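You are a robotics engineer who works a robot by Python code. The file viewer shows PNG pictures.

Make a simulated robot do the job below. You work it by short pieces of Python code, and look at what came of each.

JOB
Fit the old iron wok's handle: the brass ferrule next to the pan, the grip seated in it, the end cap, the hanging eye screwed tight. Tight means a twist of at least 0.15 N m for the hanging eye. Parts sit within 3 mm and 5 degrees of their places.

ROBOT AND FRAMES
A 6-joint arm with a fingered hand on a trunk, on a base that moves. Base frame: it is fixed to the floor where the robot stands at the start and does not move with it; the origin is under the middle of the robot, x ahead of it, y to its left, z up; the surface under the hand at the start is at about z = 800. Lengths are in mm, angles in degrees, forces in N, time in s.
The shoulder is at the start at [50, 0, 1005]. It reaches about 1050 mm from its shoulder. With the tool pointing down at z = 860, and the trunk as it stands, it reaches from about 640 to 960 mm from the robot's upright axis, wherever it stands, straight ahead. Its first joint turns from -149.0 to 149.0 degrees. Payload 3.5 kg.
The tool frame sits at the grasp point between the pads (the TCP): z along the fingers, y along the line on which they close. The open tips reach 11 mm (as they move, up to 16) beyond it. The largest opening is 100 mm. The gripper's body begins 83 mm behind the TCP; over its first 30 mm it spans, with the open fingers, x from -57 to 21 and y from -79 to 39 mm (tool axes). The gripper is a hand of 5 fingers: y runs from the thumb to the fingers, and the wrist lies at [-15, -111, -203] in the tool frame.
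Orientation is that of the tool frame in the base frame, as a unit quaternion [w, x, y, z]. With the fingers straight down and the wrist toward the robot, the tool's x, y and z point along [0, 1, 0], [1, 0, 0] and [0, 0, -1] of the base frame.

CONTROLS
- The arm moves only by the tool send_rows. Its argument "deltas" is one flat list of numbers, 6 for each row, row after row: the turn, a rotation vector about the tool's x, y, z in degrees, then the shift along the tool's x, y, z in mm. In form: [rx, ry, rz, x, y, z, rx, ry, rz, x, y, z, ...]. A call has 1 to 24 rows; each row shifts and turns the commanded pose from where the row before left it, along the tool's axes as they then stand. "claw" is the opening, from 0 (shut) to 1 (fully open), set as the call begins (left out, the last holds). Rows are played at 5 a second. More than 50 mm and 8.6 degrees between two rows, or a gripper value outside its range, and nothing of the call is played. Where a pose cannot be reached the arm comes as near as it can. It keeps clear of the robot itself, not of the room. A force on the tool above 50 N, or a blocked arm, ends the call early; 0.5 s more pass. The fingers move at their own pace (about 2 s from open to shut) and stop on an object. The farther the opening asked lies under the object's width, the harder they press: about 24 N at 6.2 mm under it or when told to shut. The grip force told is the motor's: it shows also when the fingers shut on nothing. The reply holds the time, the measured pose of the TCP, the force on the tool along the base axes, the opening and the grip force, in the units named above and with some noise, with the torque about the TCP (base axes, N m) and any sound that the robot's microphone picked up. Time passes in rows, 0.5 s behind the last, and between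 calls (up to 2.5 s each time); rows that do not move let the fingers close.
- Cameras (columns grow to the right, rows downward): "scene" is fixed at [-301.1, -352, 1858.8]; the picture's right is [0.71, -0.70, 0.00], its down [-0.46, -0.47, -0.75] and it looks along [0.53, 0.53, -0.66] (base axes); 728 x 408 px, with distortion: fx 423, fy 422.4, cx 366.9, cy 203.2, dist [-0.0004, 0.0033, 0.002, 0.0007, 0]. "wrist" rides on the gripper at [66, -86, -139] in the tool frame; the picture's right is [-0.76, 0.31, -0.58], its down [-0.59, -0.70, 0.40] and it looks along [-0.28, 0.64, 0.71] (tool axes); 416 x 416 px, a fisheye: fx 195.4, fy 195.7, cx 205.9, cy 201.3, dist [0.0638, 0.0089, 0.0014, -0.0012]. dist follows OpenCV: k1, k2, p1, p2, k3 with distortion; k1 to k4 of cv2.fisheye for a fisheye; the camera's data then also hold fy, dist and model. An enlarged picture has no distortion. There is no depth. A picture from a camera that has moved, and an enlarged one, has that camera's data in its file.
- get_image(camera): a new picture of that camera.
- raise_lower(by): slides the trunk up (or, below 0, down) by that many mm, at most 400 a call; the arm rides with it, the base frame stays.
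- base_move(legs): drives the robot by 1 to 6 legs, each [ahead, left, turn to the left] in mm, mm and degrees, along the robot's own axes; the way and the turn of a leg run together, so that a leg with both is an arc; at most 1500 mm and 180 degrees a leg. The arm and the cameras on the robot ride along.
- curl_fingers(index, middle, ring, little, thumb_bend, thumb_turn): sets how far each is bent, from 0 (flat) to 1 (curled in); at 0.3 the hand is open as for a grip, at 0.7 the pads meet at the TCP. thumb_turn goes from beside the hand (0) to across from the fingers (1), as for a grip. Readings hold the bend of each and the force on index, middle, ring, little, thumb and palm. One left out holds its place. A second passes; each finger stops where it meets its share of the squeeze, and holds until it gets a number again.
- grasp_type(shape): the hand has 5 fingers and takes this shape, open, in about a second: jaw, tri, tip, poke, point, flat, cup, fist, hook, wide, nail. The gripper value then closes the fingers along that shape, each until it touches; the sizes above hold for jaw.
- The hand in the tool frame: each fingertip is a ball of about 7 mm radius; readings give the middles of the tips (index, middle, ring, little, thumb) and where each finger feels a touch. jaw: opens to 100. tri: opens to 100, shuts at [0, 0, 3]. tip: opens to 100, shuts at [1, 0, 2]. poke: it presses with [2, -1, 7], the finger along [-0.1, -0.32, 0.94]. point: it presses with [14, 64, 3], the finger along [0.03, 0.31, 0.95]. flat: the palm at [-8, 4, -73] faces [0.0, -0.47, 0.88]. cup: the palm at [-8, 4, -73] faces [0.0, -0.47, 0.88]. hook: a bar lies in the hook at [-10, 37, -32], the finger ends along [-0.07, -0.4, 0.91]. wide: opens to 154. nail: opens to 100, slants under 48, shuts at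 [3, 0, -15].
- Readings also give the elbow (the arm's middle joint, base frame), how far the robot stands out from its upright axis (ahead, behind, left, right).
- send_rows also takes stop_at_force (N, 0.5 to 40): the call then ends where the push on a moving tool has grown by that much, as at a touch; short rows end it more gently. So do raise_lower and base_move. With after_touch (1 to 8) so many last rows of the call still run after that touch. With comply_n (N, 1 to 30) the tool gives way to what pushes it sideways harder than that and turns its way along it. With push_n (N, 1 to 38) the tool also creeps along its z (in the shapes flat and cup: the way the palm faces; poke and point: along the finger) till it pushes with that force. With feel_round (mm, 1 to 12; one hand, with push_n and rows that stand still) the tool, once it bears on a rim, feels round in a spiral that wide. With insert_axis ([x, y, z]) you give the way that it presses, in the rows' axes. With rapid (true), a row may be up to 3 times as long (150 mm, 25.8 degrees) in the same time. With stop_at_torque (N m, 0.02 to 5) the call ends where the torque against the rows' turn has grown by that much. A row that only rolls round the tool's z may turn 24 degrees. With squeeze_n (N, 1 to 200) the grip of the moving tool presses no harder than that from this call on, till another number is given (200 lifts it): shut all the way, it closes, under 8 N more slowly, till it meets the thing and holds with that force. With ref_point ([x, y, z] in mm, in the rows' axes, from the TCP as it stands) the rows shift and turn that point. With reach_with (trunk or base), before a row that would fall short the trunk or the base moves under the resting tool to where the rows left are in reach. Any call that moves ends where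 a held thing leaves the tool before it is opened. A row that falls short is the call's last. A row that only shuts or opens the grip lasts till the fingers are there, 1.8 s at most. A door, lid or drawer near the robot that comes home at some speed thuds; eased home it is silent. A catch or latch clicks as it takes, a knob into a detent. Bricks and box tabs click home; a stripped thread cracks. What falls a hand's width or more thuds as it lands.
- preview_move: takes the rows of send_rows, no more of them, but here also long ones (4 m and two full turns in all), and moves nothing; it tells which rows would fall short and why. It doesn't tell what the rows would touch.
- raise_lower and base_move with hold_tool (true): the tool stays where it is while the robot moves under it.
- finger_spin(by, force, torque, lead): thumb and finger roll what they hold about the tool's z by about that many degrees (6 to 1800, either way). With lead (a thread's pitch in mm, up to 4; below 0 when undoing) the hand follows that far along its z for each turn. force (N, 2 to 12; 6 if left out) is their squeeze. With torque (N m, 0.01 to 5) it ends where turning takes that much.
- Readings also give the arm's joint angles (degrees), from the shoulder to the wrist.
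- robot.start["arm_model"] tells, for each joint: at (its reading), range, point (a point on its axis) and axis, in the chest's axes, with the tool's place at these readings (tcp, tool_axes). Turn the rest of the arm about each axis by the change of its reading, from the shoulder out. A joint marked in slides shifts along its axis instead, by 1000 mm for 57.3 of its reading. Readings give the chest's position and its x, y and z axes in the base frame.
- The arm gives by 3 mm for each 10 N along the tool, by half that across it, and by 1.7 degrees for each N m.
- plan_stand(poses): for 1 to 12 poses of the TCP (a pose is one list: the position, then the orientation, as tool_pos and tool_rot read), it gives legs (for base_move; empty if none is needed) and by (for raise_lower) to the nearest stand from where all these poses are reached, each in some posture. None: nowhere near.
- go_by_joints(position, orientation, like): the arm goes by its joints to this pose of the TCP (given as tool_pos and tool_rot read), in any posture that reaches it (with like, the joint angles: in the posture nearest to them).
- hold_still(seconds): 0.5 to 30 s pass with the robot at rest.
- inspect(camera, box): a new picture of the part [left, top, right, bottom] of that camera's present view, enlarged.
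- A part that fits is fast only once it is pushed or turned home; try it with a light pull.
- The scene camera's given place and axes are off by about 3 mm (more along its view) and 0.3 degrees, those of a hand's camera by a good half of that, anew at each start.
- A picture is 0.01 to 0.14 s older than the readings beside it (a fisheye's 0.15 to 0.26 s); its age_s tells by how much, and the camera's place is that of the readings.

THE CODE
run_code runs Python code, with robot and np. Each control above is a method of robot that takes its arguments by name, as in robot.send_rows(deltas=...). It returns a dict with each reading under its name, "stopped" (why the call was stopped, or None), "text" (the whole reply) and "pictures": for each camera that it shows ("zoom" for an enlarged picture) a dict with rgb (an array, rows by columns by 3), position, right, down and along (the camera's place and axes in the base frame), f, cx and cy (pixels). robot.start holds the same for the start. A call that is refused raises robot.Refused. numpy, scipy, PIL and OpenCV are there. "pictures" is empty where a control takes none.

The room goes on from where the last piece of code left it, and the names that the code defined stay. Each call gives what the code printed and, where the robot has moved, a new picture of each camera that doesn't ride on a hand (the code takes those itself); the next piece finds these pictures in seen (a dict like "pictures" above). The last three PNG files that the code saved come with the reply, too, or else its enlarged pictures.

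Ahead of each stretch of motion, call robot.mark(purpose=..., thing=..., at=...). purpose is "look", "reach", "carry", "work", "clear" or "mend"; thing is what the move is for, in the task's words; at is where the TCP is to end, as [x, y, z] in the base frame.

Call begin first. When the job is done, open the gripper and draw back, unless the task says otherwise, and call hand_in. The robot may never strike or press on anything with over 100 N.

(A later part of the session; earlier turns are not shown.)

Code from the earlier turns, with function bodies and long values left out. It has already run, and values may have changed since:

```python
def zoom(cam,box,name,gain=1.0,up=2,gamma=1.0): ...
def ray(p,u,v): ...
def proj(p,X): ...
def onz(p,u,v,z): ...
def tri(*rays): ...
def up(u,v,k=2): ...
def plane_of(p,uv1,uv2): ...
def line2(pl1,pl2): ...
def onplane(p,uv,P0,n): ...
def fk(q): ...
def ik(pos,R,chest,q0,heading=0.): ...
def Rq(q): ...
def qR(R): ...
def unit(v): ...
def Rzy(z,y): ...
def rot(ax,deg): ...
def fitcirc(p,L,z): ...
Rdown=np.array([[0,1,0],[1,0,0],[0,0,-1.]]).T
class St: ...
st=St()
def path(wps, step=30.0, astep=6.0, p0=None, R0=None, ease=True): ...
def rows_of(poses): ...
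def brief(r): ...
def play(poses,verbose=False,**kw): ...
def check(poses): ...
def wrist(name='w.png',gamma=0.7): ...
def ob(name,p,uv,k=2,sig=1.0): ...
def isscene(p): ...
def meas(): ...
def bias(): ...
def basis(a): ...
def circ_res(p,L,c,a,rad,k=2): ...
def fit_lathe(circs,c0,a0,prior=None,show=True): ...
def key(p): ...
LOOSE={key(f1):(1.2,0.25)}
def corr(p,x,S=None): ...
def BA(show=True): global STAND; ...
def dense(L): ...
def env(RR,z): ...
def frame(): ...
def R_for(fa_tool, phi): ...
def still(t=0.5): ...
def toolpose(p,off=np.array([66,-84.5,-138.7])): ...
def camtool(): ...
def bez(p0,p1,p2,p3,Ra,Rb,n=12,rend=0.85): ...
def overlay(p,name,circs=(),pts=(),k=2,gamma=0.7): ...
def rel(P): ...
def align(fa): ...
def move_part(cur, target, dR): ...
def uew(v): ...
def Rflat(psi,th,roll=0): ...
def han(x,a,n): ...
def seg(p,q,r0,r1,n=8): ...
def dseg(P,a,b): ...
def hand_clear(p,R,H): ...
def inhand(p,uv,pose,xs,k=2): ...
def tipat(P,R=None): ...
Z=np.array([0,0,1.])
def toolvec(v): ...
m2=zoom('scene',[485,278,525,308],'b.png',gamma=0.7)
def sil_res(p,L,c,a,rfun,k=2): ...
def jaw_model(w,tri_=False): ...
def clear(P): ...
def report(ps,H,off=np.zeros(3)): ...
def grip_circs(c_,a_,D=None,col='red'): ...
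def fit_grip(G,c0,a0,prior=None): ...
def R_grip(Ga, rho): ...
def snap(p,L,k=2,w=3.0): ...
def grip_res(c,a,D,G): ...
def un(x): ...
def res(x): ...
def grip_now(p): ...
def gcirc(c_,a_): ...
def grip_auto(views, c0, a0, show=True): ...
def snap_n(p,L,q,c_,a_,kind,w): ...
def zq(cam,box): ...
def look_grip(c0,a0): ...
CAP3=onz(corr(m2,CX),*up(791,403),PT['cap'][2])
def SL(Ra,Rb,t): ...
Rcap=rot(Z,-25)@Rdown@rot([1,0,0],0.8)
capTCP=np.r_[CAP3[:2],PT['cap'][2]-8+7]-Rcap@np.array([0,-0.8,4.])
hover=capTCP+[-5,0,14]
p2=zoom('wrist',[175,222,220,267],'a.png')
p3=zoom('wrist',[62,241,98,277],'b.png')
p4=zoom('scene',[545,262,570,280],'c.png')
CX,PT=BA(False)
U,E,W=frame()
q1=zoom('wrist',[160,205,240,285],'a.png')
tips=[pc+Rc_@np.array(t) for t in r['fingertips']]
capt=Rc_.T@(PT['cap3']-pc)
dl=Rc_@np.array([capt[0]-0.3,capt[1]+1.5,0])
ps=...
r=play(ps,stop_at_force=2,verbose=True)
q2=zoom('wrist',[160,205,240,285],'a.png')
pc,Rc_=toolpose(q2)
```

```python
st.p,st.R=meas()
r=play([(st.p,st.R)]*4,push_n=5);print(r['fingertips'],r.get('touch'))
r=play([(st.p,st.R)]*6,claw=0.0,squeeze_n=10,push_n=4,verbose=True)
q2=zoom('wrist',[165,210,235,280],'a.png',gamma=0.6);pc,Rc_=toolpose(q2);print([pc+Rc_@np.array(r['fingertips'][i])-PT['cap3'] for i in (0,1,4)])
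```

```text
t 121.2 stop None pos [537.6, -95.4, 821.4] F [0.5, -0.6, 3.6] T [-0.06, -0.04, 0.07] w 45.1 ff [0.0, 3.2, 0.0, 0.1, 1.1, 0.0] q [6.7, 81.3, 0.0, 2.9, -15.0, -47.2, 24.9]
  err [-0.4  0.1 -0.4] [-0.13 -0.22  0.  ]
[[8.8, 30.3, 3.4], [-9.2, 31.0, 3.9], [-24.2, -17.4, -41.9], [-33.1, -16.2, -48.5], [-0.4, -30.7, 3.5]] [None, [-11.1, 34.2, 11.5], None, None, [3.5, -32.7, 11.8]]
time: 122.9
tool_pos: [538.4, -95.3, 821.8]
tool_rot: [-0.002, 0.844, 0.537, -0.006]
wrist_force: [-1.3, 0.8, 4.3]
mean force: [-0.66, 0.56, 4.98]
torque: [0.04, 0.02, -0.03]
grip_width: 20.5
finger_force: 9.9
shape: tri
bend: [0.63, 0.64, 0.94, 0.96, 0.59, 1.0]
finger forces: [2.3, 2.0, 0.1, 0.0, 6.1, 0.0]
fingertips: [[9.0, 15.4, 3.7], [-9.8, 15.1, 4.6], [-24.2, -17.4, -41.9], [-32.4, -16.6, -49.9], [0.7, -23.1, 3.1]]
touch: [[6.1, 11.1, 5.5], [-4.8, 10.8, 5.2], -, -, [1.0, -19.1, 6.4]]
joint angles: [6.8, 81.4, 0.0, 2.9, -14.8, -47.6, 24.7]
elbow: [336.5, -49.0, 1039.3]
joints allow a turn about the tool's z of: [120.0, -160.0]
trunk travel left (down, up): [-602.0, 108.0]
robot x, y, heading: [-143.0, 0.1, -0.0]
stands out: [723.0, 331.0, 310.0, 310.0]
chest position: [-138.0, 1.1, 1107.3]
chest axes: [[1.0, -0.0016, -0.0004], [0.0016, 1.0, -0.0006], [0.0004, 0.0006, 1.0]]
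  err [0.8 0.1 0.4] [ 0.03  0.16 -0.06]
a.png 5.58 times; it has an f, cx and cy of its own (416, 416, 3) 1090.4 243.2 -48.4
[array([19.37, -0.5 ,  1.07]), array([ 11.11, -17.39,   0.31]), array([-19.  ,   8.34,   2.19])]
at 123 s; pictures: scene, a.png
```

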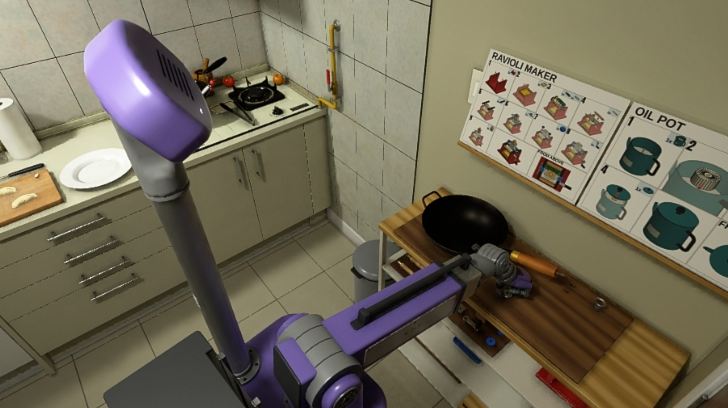

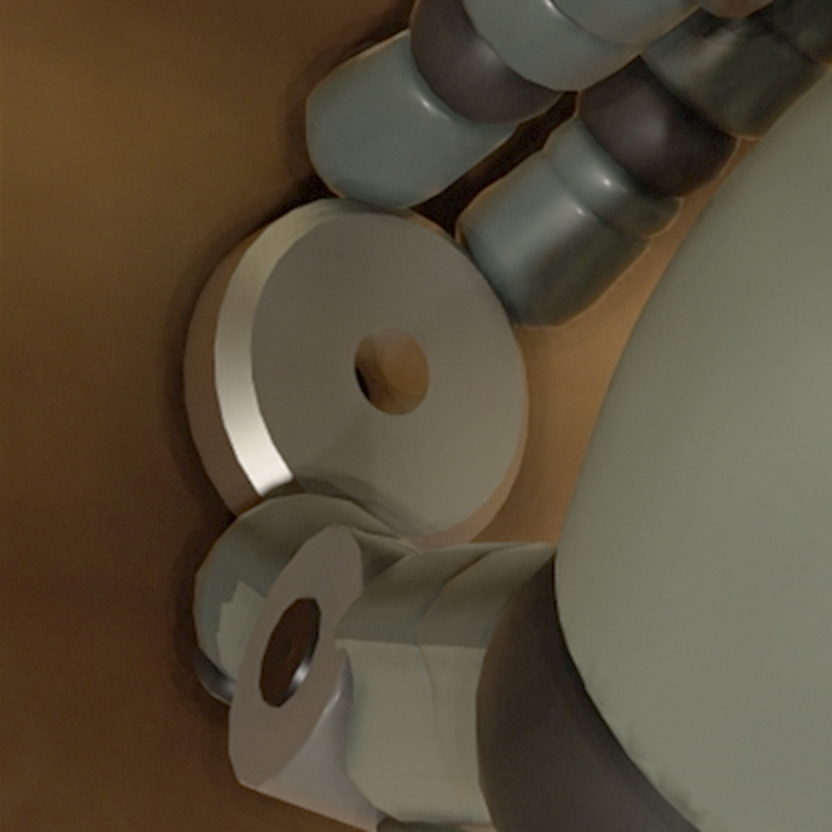

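```python
st.p,st.R=meas()
robot.mark(purpose='carry',thing='end cap',at=[float(v) for v in PT['tip2']+8*U])
r=play([(st.p+z*Z,st.R) for z in (1,2.5,4.5,6.5,8,8,8,8)],verbose=True)
q3=zoom('wrist',[165,210,235,280],'a.png',gamma=0.6)
```

```text
time: 124.7
tool_pos: [538.3, -95.7, 828.6]
tool_rot: [-0.002, 0.844, 0.537, -0.006]
wrist_force: [-0.2, 0.4, 1.8]
mean force: [-0.35, 0.17, 1.32]
torque: [-0.01, 0.01, 0.03]
grip_width: 13.1
finger_force: 4.9
shape: tri
bend: [0.68, 0.67, 0.98, 1.0, 0.63, 1.0]
finger forces: [0.1, 1.3, 0.0, 0.1, 1.3, 0.0]
fingertips: [[7.8, 9.3, 2.6], [-8.5, 12.4, 3.4], [-23.2, -18.6, -49.0], [-32.9, -16.8, -56.7], [-0.8, -13.1, 1.0]]
touch: [-, [-3.6, 11.9, 11.2], -, -, [-2.2, -14.0, 10.1]]
joint angles: [6.8, 82.1, 0.0, 2.9, -14.6, -48.2, 24.4]
elbow: [334.7, -49.9, 1046.9]
joints allow a turn about the tool's z of: [120.0, -160.0]
trunk travel left (down, up): [-602.0, 108.0]
robot x, y, heading: [-143.0, 0.1, -0.0]
stands out: [722.0, 331.0, 310.0, 310.0]
chest position: [-137.8, 1.0, 1107.4]
chest axes: [[1.0, -0.0016, -0.0006], [0.0016, 1.0, -0.0005], [0.0006, 0.0005, 1.0]]
  err [-0.1 -0.4 -1.2] [0. 0. 0.]
a.png 5.58 times; it has an f, cx and cy of its own (416, 416, 3) 1090.4 243.2 -48.4
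at 125 s; pictures: scene, a.png
```

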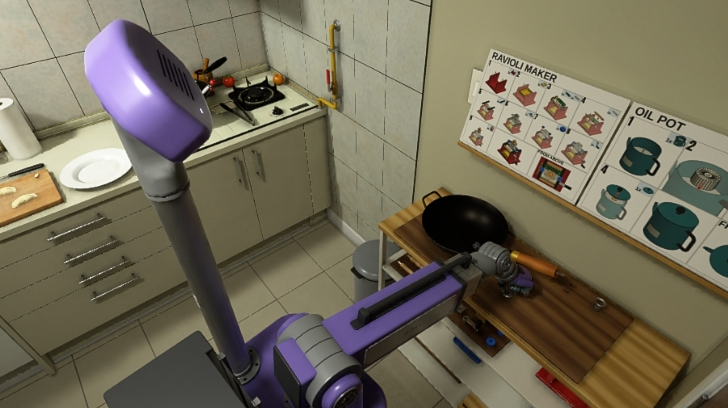

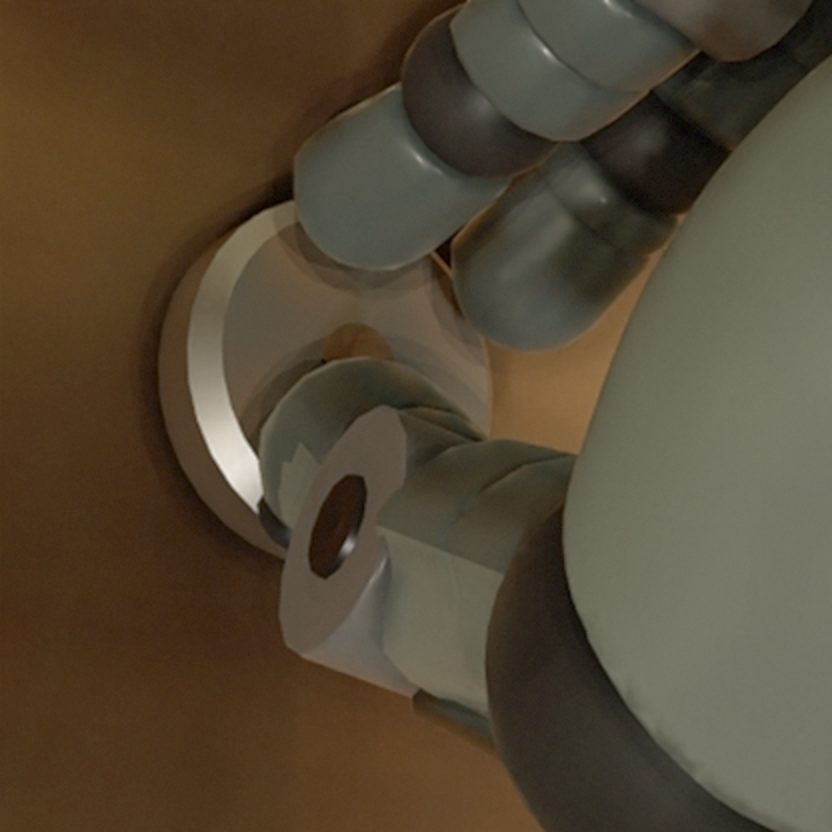

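```python
robot.mark(purpose='mend',thing='end cap',at=[float(v) for v in capTCP])
r=play([(st.p+[-1.5,0.5,4],st.R),(st.p+[-3,1,7],st.R)],claw=0.3)
r=robot.grasp_type(shape='nail');st.r=r;print(r['fingertips'],r['bend'])
r=play([(st.p,st.R)]*1,claw=0.42,squeeze_n=5);r=still(0.5);print(r['text'])
q3=zoom('wrist',[160,205,240,285],'a.png',gamma=0.6);W11=wrist()
```

```text
t 125.6 stop None pos [534.8, -94.4, 835.5] F [-0.8, 0.2, 0.3] T [-0.02, 0.01, -0.01] w 24.8 ff [0.0, 0.0, 0.0, 0.1, 0.0, 0.1] q [6.6, 82.8, 0.0, 2.6, -14.6, -48.8, 24.5]
  err [-0.6 -0.1 -1.3] [0. 0. 0.]
[[0.9, 54.8, 0.6], [-8.9, -10.8, -28.3], [-24.2, -16.3, -41.1], [-32.9, -15.7, -49.2], [-0.2, -55.8, 3.1]] [0.31, 0.88, 0.94, 0.96, 0.3, 0.99]
t 128.0 stop None pos [534.8, -94.4, 835.4] F [0.3, -0.1, 0.3] T [0.01, 0.04, 0.0] w 43.9 ff [0.1, 0.1, 0.1, 0.0, 0.0, 0.0] q [6.6, 82.8, 0.0, 2.6, -14.6, -48.8, 24.4]
  err [-0.6 -0.1 -1.4] [0. 0. 0.]
time: 128.5
tool_pos: [534.8, -94.4, 835.4]
tool_rot: [-0.002, 0.844, 0.537, -0.006]
wrist_force: [-0.2, 0.3, 0.1]
mean force: [0.24, -0.06, 0.19]
torque: [0.03, -0.04, 0.01]
grip_width: 42.6
finger_force: 0.1
shape: nail
bend: [0.63, 0.91, 0.94, 0.96, 0.43, 1.0]
finger forces: [0.0, 0.0, 0.0, 0.0, 0.1, 0.0]
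fingertips: [[1.8, 27.9, -14.3], [-8.7, -12.0, -33.2], [-24.2, -16.3, -41.1], [-32.9, -15.7, -49.2], [2.0, -27.5, -12.1]]
joint angles: [6.7, 82.8, 0.0, 2.6, -14.6, -48.8, 24.4]
elbow: [330.3, -51.6, 1053.4]
trunk travel left (down, up): [-602.0, 108.0]
robot x, y, heading: [-143.0, 0.1, -0.0]
stands out: [739.0, 331.0, 310.0, 310.0]
chest position: [-137.7, 1.0, 1107.4]
chest axes: [[1.0, -0.0016, -0.0007], [0.0016, 1.0, -0.0005], [0.0007, 0.0005, 1.0]]
a.png 4.86 times; it has an f, cx and cy of its own (416, 416, 3) 949.2 239.2 -18.0
at 129 s; pictures: scene, a.png, w.png
```

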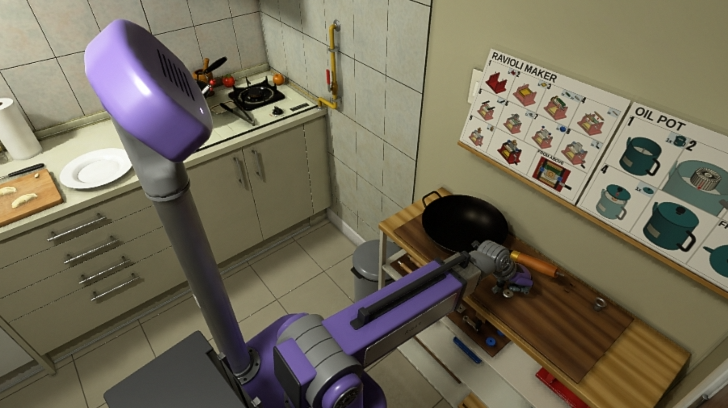

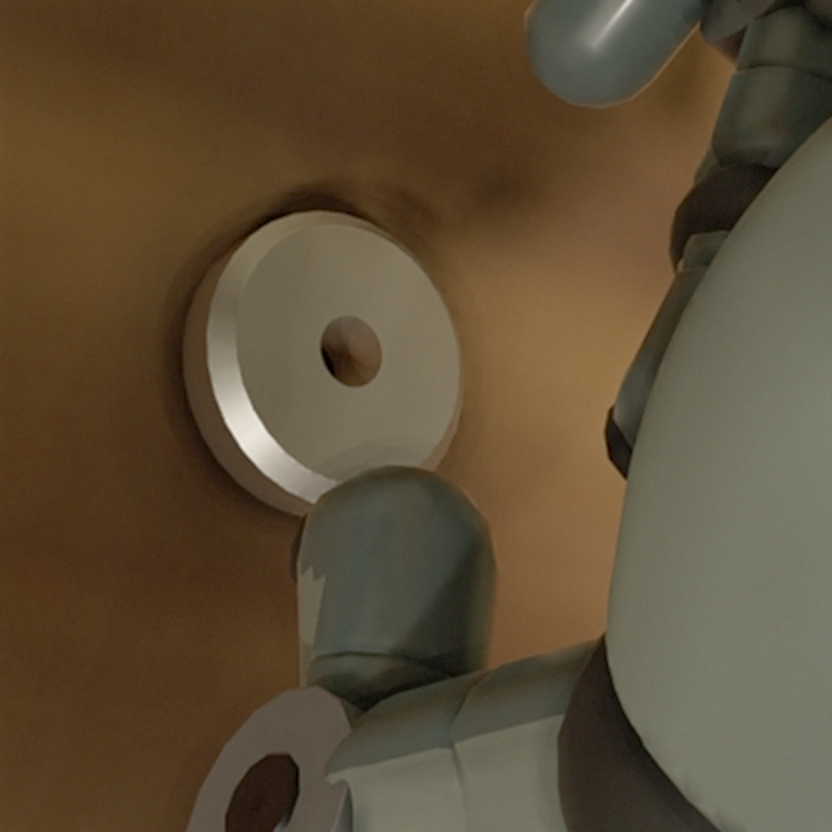

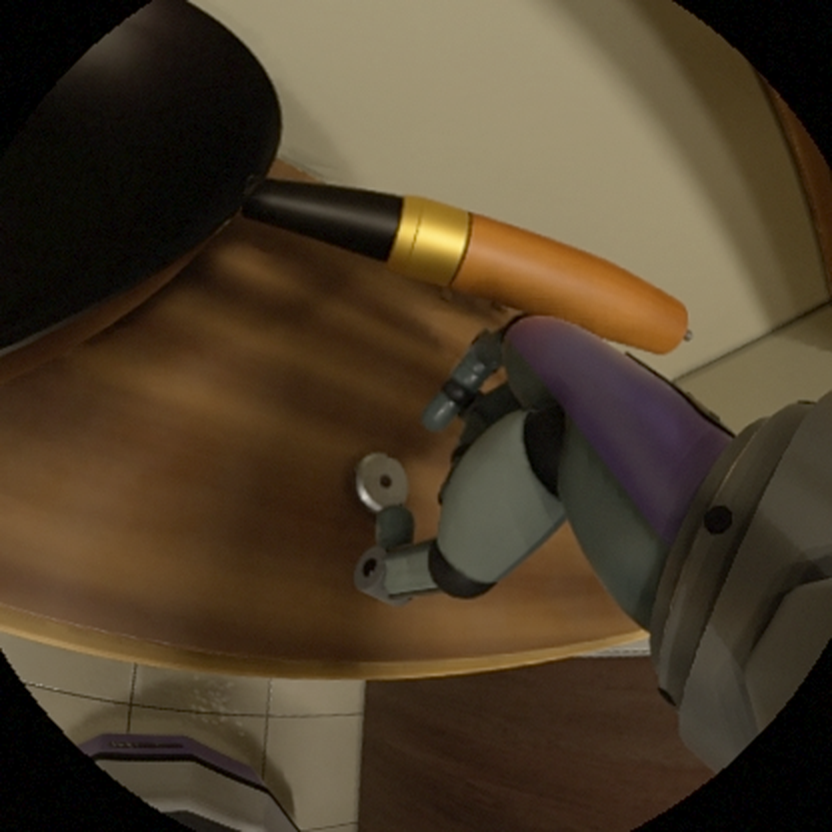

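```python
CAP4=onz(corr(q3,CX),*up(351,351),PT['cap3'][2]);pc,Rc_=toolpose(q3);print(CAP4,Rc_.T@(CAP4-pc))
st.p,st.R=meas()
Rn=rot(Z,-25)@Rdown
dl=CAP4-(pc+Rn@np.array([1.8,-0.5,0]));dl[2]=0;print(dl)
z_touch=809.9-3.5    # TCP height at which the nails should meet the mat
dz=z_touch-pc[2];print(dz)
ps=path([(st.p+dl+(dz+10)*Z,Rn),(st.p+dl+(dz+4)*Z,Rn)],step=6,ease=False)
r=play(ps+[ps[-1]]*2,stop_at_force=3)
q3=zoom('wrist',[165,205,240,280],'a.png',gamma=0.6);pc,Rc_=toolpose(q3);print(Rc_.T@(CAP4-pc),r['fingertips'])
```

```text
[538.   -96.71 817.89] [ 0.04  4.59 19.57]
[ 3.63 -3.77  0.  ]
-31.11372834952124
t 130.2 stop None pos [538.4, -98.1, 808.3] F [-1.1, 0.0, -0.2] T [0.02, 0.02, -0.01] w 42.6 ff [0.0, 0.0, 0.1, 0.1, 0.0, 0.0] q [7.2, 79.8, 0.0, 3.0, -14.6, -45.2, 24.8]
  err [-0.03  0.07  0.01] [ 0.25  0.03 -0.07]
a.png 5.23 times; it has an f, cx and cy of its own (416, 416, 3) 1021.9 226.9 -19.3
[ 0.97 -1.24 -7.65] [[1.8, 27.9, -14.3], [-8.7, -12.0, -33.2], [-24.2, -16.3, -41.1], [-32.9, -15.7, -49.2], [2.0, -27.5, -12.1]]
at 130 s; pictures: scene, a.png
```

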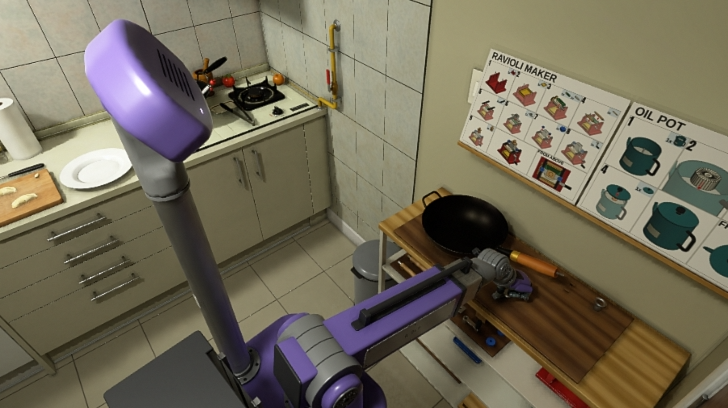

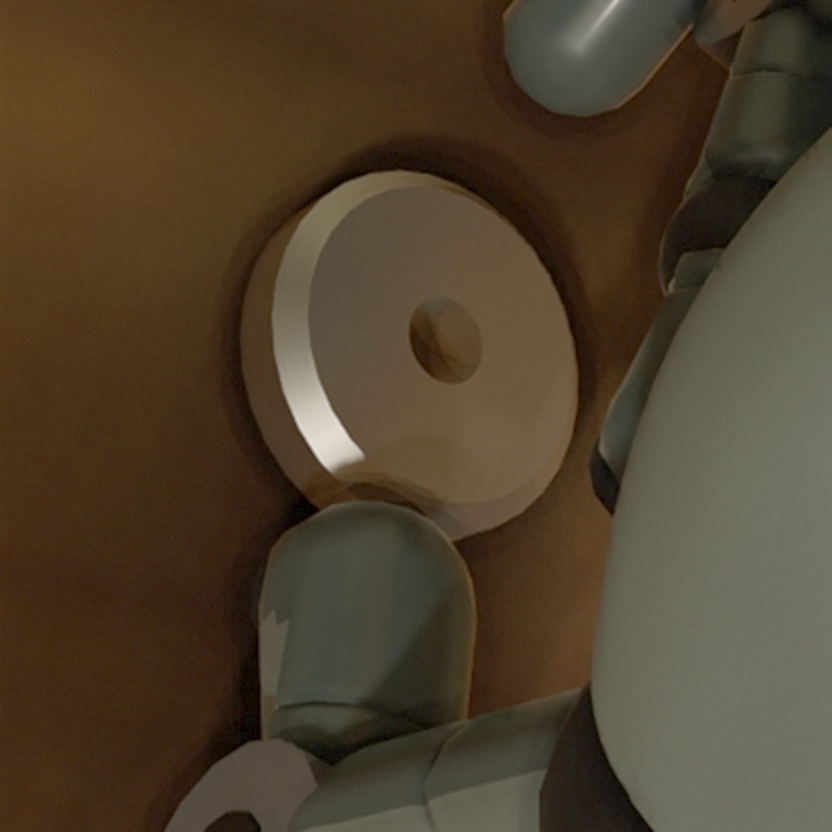

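```python
p1_=st.p+st.R@np.array([-1.3,-0.8,2.0])
r=play([(p1_,st.R)]*7,push_n=3);print(r['fingertips'],r.get('touch'),r['mean force'])
if r['mean force'][2]>0.8 or r['wrist_force'][2]>2:
    r=play([(st.p,st.R)]*8,claw=0.0,squeeze_n=5,push_n=3,verbose=True)
q3=zoom('wrist',[165,205,240,280],'a.png',gamma=0.6)
```

```text
t 131.9 stop None pos [537.8, -99.6, 804.8] F [0.9, 1.0, 4.5] T [-0.04, -0.04, 0.01] w 42.2 ff [2.5, 0.1, 0.0, 0.0, 1.3, 0.0] q [7.4, 79.3, 0.0, 3.0, -14.6, -44.6, 24.8]
  err [ 0.65 -0.59 -1.49] [ 0.32 -0.07 -0.07]
[[1.8, 27.9, -14.3], [-8.7, -12.0, -33.2], [-24.2, -16.3, -41.1], [-32.9, -15.7, -49.2], [1.2, -27.6, -13.6]] [[4.8, 29.6, -6.1], None, None, None, [-2.2, -25.1, -6.3]] [0.38, 0.38, 2.02]
time: 134.0
tool_pos: [537.4, -100.0, 804.8]
tool_rot: [-0.002, 0.844, 0.537, 0.002]
wrist_force: [-0.1, 0.4, 4.1]
mean force: [0.59, -0.79, 3.2]
torque: [0.0, 0.02, -0.03]
grip_width: 23.9
finger_force: 5.4
shape: nail
bend: [0.72, 0.99, 0.99, 1.0, 0.47, 1.0]
finger forces: [6.3, 0.0, 0.0, 0.1, 5.6, 0.0]
fingertips: [[3.2, 18.7, -14.6], [-7.7, -16.1, -44.0], [-23.4, -18.5, -49.9], [-30.7, -18.1, -59.3], [1.7, -19.9, -15.3]]
touch: [[2.8, 15.6, -11.6], -, -, -, [0.4, -14.7, -9.0]]
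joint angles: [7.4, 79.3, 0.0, 3.0, -14.6, -44.6, 24.8]
elbow: [332.2, -57.0, 1022.6]
joints allow a turn about the tool's z of: [130.0, -160.0]
trunk travel left (down, up): [-602.0, 108.0]
robot x, y, heading: [-143.0, 0.1, -0.0]
stands out: [735.0, 331.0, 310.0, 310.0]
chest position: [-138.0, 1.0, 1107.4]
chest axes: [[1.0, -0.0016, -0.0004], [0.0016, 1.0, -0.0005], [0.0004, 0.0005, 1.0]]
  err [-0.4 -0.4  0. ] [0. 0. 0.]
a.png 5.23 times; it has an f, cx and cy of its own (416, 416, 3) 1021.9 226.9 -19.3
at 134 s; pictures: scene, a.png
```

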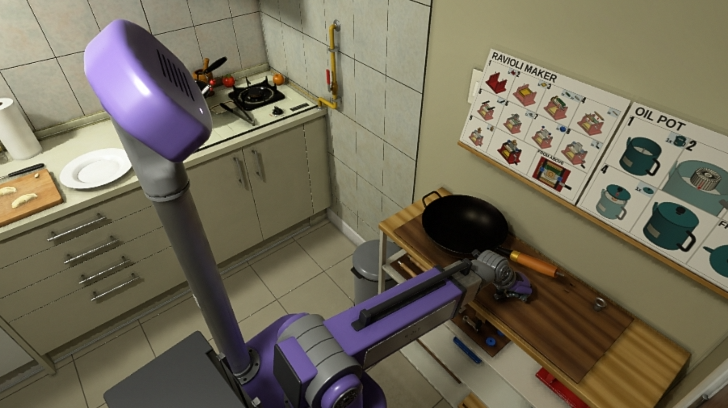

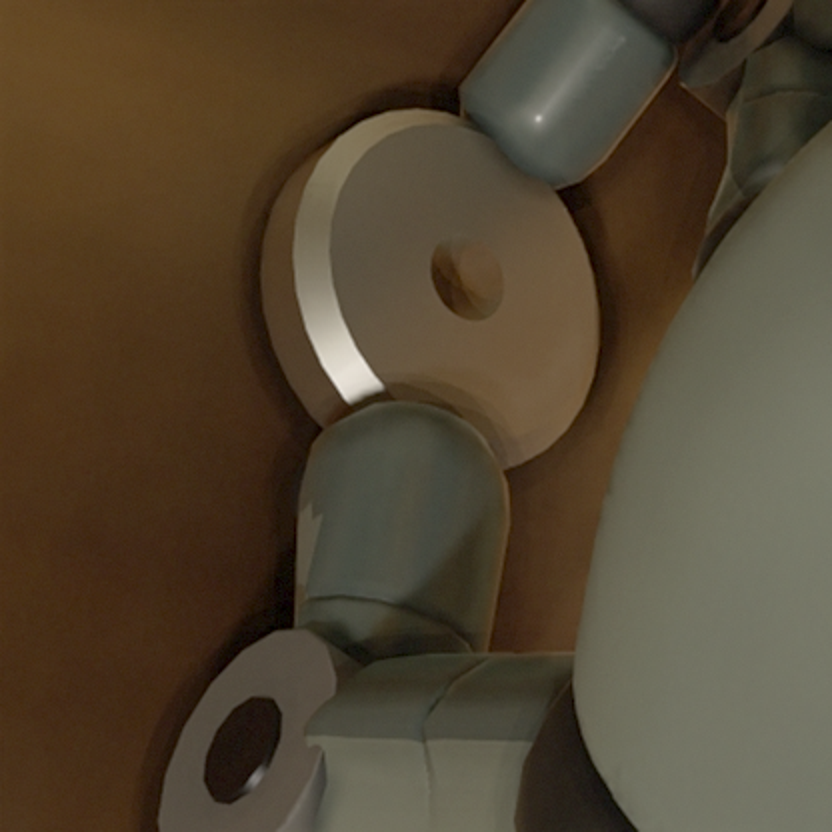

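```python
st.p,st.R=meas()
robot.mark(purpose='carry',thing='end cap',at=[float(v) for v in PT['tip2']+8*U])
r=play([(st.p+z*Z,st.R) for z in (4,10,14,14,14,14)],verbose=True)
q4=zoom('wrist',[165,205,240,280],'a.png',gamma=0.6)
```

```text
time: 135.4
tool_pos: [537.9, -100.1, 816.9]
tool_rot: [-0.002, 0.844, 0.537, 0.001]
wrist_force: [-0.6, -0.4, -0.9]
mean force: [0.4, -0.28, -0.21]
torque: [-0.02, -0.01, -0.01]
grip_width: 7.7
finger_force: 0.0
shape: nail
bend: [0.77, 0.92, 0.94, 0.96, 0.48, 1.0]
finger forces: [0.0, 0.0, 0.1, 0.1, 0.0, 0.0]
fingertips: [[4.5, 9.2, -15.4], [-8.7, -12.1, -33.0], [-24.2, -16.3, -41.3], [-33.2, -15.6, -48.6], [2.9, -12.8, -15.2]]
joint angles: [7.4, 80.7, 0.0, 2.8, -14.3, -46.0, 24.3]
elbow: [333.1, -58.4, 1036.5]
joints allow a turn about the tool's z of: [130.0, -160.0]
trunk travel left (down, up): [-602.0, 108.0]
robot x, y, heading: [-143.0, 0.1, -0.0]
stands out: [730.0, 331.0, 310.0, 310.0]
chest position: [-137.7, 1.0, 1107.4]
chest axes: [[1.0, -0.0016, -0.0007], [0.0016, 1.0, -0.0005], [0.0007, 0.0005, 1.0]]
stopped in row 5: the held thing left the tool; the commanded pose is now the measured one
  err [ 0.5 -0.1 -1.9] [-0.06  0.1   0.  ]
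a.png 5.23 times; it has an f, cx and cy of its own (416, 416, 3) 1021.9 226.9 -19.3
at 135 s; pictures: scene, a.png
```

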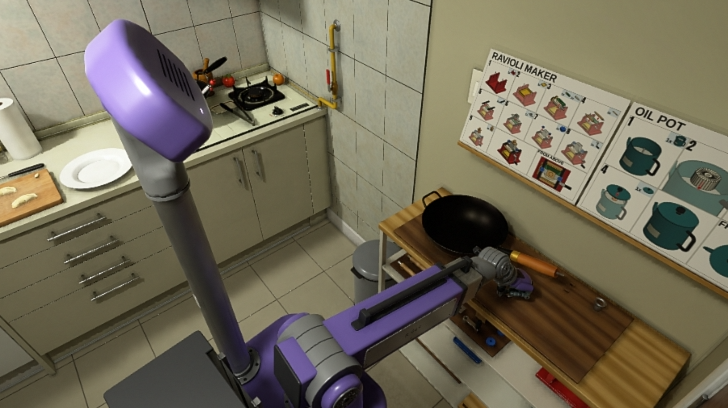

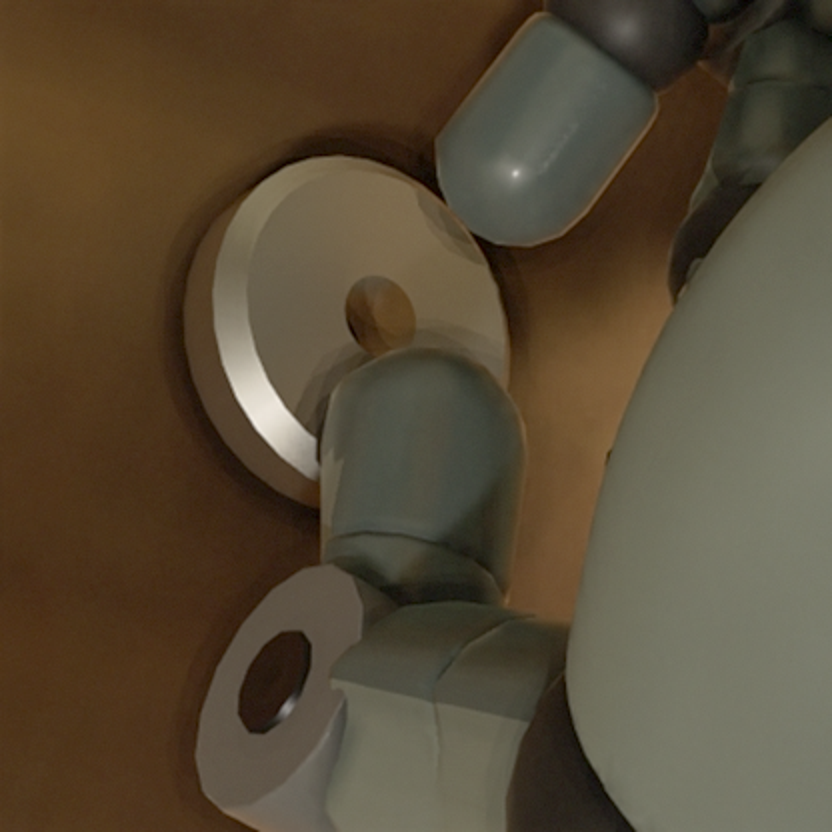

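```python
r=still(0.5)
s4=zoom('wrist',[130,300,250,390],'a.png',gamma=0.6)
s5=zoom('scene',[440,280,520,345],'c.png',gamma=0.7)
W12=wrist()
CAP4=onz(corr(q4,CX),*up(380,318),PT['cap3'][2]);print(CAP4)
```

```text
a.png 2.49 times; it has an f, cx and cy of its own (416, 416, 3) 486.4 266.6 -255.2
c.png 6.30 times; it has an f, cx and cy of its own (409, 728, 3) 2663.2 -346.8 -483.0
[540.16 -96.34 817.89]
at 136 s; pictures: scene, a.png, c.png, w.png
```

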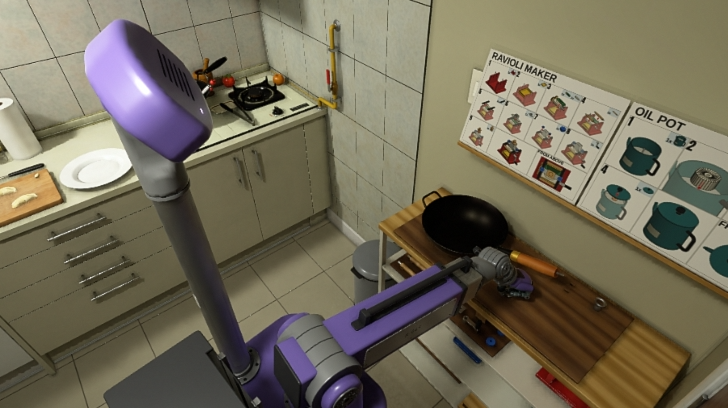

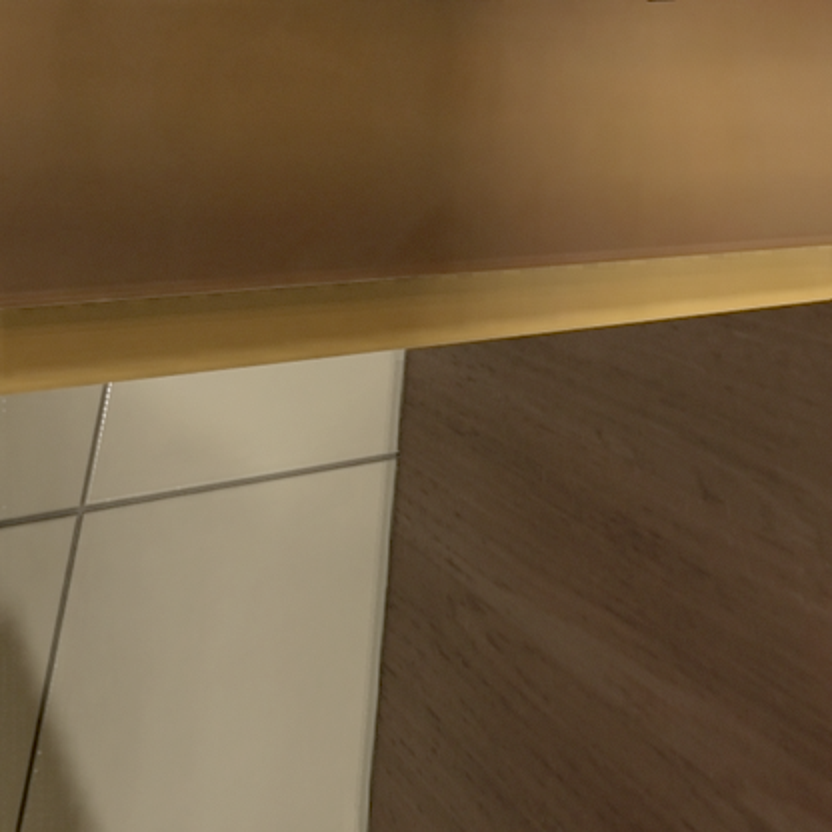

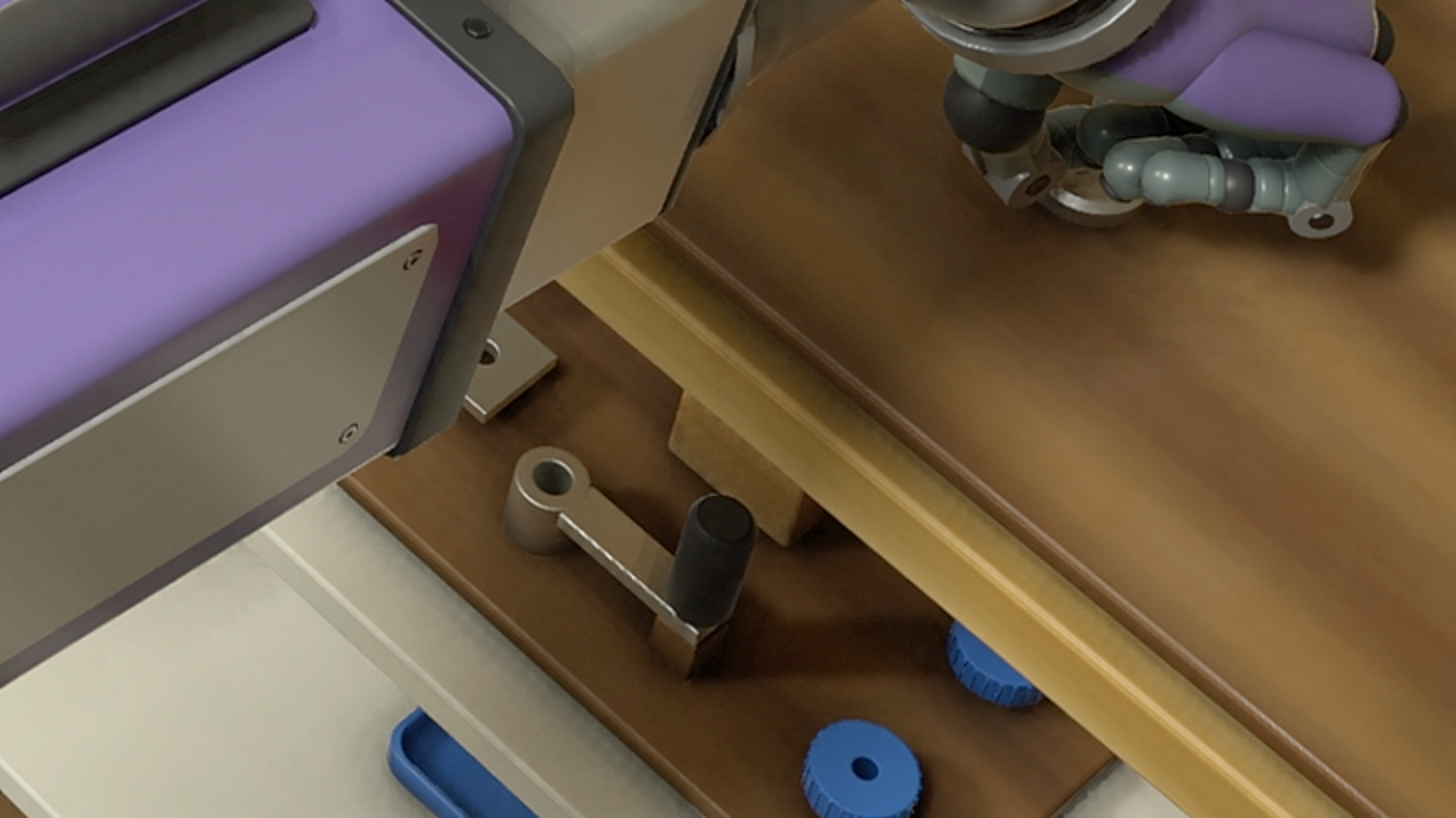

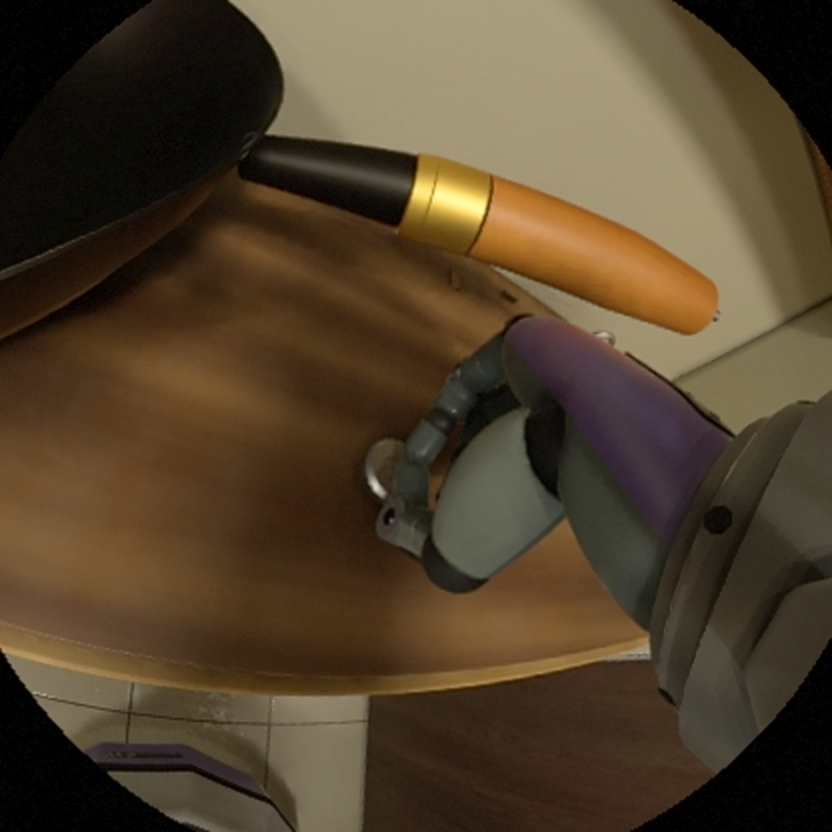

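```python
A4,A5=corr(s4,CX),corr(s5,CX)
def line_at(pl1,pl2,y):
    (o1,n1),(o2,n2)=pl1,pl2;return np.linalg.solve(np.array([n1,n2,[0,1,0]]),[n1@o1,n2@o2,y])
for nm,w_,s_ in (('mat top edge',((3,308),(828,245)),((655,215),(1385,816))),('mat foot',((3,308),(828,245)),((640,228),(1355,816))),('table edge',((3,394),(828,300)),((605,252),(1290,816)))):
    print(nm,[line_at(plane_of(A4,up(*w_[0]),up(*w_[1])),plane_of(A5,up(*s_[0]),up(*s_[1])),y) for y in (-60,-90,-150)])
print([onz(A4,*up(*uv),809) for uv in ((3,308),(415,276),(828,245))])
```

```text
mat top edge [array([455.  , -60.  , 809.85]), array([452.2, -90. , 810. ]), array([ 446.61, -150.  ,  810.3 ])]
mat foot [array([453.88, -60.  , 803.4 ]), array([451.11, -90.  , 803.67]), array([ 445.55, -150.  ,  804.2 ])]
table edge [array([445.11, -60.  , 799.17]), array([442.35, -90.  , 799.63]), array([ 436.83, -150.  ,  800.53])]
[array([457.38, -33.11, 809.  ]), array([452.47, -85.93, 809.  ]), array([ 444.43, -170.74,  809.  ])]
at 136 s; pictures: none, as the robot has not moved
```

```python
st.p,st.R=meas()
Rp=rot(Z,-5)@Rdown@rot([1,0,0],0.5)
print('thumb dz',(Rp@np.array([0,-30,0]))[2])
goal=np.array([535.3,CAP4[1]+0.4,823.0]);goal=goal-np.array([0,0,0])
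robot.mark(purpose='mend',thing='end cap',at=[465.3,float(goal[1]),821.0])
hov=np.array([528,goal[1],838.])
report([(hov,Rp)],jaw_model(100,True))
r=play(path([(st.p+[-6,0,10],SL(st.R,Rp,0.4)),(hov,Rp)],step=8,astep=6,ease=False))
r=robot.grasp_type(shape='tri');st.r=r
r=play([(st.p,st.R)],claw=0.45,squeeze_n=10)
pc,Rc_=camtool();BI=pc-st.p;print('bias',BI,r['fingertips'])
ps=path([(goal-BI*[1,1,0]+6*Z,Rp),(goal-BI*[1,1,0]+1*Z,Rp)],step=4,ease=False)
r=play(ps+[ps[-1]]*2,stop_at_force=2)
q2=zoom('wrist',[160,205,240,285],'a.png',gamma=0.6);pc,Rc_=toolpose(q2);print([pc+Rc_@np.array(r['fingertips'][i])-CAP4 for i in (0,1,4)])
```

```text
thumb dz 0.2617960649512181
        ['wok', 'handle', 'mat', 'wall', 'ledge', 'eye', 'side']
 fingers [ 89.  11.  16. 176. 208. 188. 383.] [0 0 0 0 0 0 0]
   thumb [119.  83.  18. 270. 222. 267. 423.] [0 0 0 0 0 0 0]
    body [ 94.  13.  85. 201. 194. 186. 380.] [0 0 0 0 0 0 0]
   wrist [154. 107. 146. 280. 191. 284. 373.] [0 0 0 0 0 0 0]
     cam [121. 148. 154. 314. 228. 339. 446.] [0 0 0 0 0 0 0]
t 137.4 stop None pos [527.5, -96.2, 840.3] F [0.5, 0.6, 0.5] T [0.0, -0.01, -0.01] w 0.1 ff [0.0, 0.0, 0.0, 0.1, 0.0, 0.0] q [11.3, 83.1, 0.0, 2.3, 5.3, -47.0, -9.1]
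  err [-0.5  -0.26  2.3 ] [-0.18  0.16  0.22]
t 140.4 stop None pos [527.6, -96.2, 840.1] F [-0.5, 0.0, 0.4] T [0.0, -0.04, -0.02] w 45.5 ff [0.1, 0.1, 0.0, 0.0, 0.0, 0.1] q [11.3, 83.1, 0.0, 2.3, 5.3, -47.0, -9.0]
  err [-0.4  -0.26  2.1 ] [-0.1   0.07  0.22]
bias [-1.02  0.6   3.51] [[7.7, 27.9, 4.4], [-8.5, 29.4, 4.7], [-24.4, -16.9, -40.8], [-33.2, -16.4, -49.1], [-0.1, -30.5, 2.5]]
t 142.0 stop None pos [534.1, -97.7, 824.9] F [0.7, 0.4, -0.7] T [0.02, -0.04, 0.0] w 45.5 ff [0.0, 0.0, 0.0, 0.0, 0.0, 0.0] q [11.3, 81.7, 0.0, 2.8, 5.4, -45.6, -9.1]
  err [-2.22 -1.16  0.9 ] [-0.1   0.07  0.22]
a.png 4.86 times; it has an f, cx and cy of its own (416, 416, 3) 949.2 239.2 -18.0
[array([24.69,  6.03,  3.25]), array([ 22.35, -11.23,   3.2 ]), array([-35.54,   1.91,   4.85])]
at 142 s; pictures: scene, a.png
```

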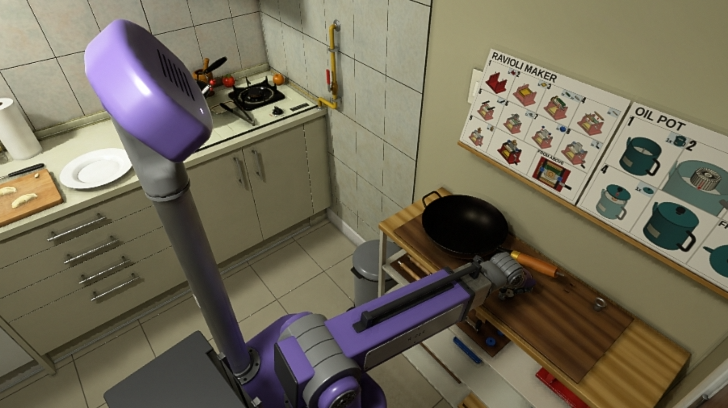

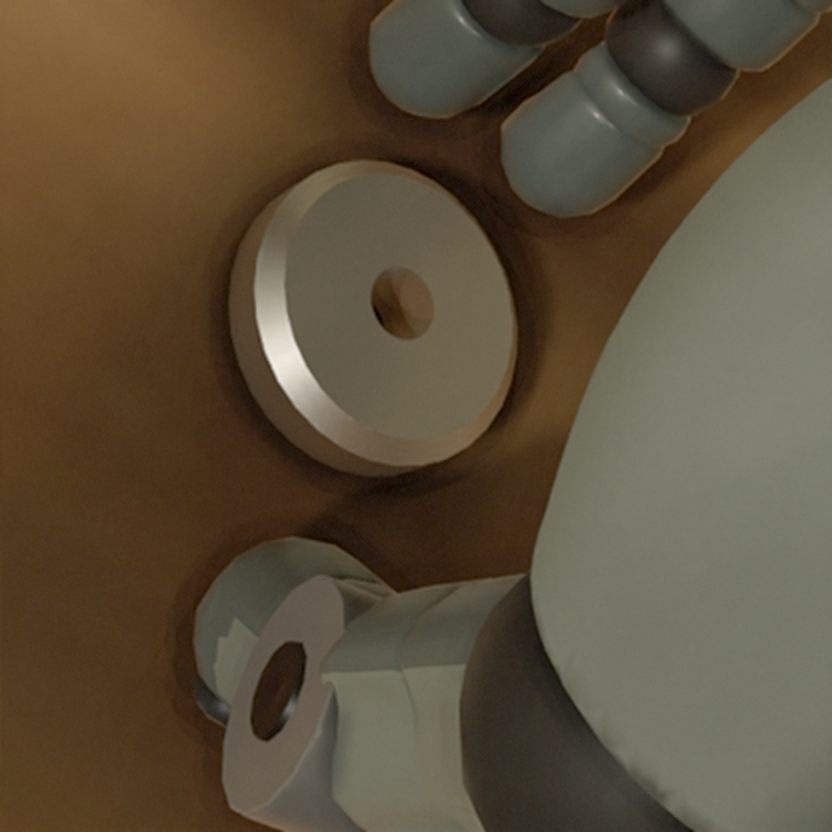

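```python
r=play([(st.p+[0.3,0.8,-1.3],st.R),(st.p+[0.5,1.2,-2.4],st.R)],stop_at_force=3)
r=robot.base_move(legs=[[-68,0,0]],stop_at_force=6);st.r=r;brief(r);st.p,st.R=meas()
r=still(0.6);st.p,st.R=meas();print(r['chest position'],r['robot x, y, heading'],r.get('touch'))
q2=zoom('wrist',[150,205,250,305],'a.png',gamma=0.6);pc,Rc_=toolpose(q2);print(pc,[pc+Rc_@np.array(r['fingertips'][i]) for i in (0,1,4)])
s5=zoom('scene',[455,290,515,335],'c.png',gamma=0.7)
```

```text
t 142.9 stop None pos [535.4, -95.6, 822.4] F [-0.3, 0.5, 0.6] T [0.0, -0.05, -0.03] w 45.5 ff [0.1, 0.1, 0.1, 0.0, 0.0, 0.1] q [11.2, 81.4, 0.0, 2.8, 5.3, -45.3, -9.0]
  err [-1.42 -0.26  0.8 ] [-0.1   0.07  0.22]
t 145.7 stop None pos [467.5, -97.7, 822.6] F [-0.2, -0.1, -0.5] T [0.01, 0.02, 0.03] w 45.1 ff [0.2, 0.1, 0.0, 0.0, 0.0, 0.1] q [11.1, 81.4, 0.0, 2.9, 5.3, -45.3, -9.0]
[-206.4, 1.3, 1106.6] [-203.7, 0.2, -0.3] None
a.png 3.74 times; it has an f, cx and cy of its own (416, 416, 3) 731.7 233.1 -13.9
[467.55 -96.58 821.92] [array([498.45, -90.29, 817.  ]), array([ 495.49, -107.5 ,  817.74]), array([438.21, -94.29, 818.42])]
c.png 9.07 times; it has an f, cx and cy of its own (409, 728, 3) 3837.2 -705.4 -786.0
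at 146 s; pictures: scene, a.png, c.png
```

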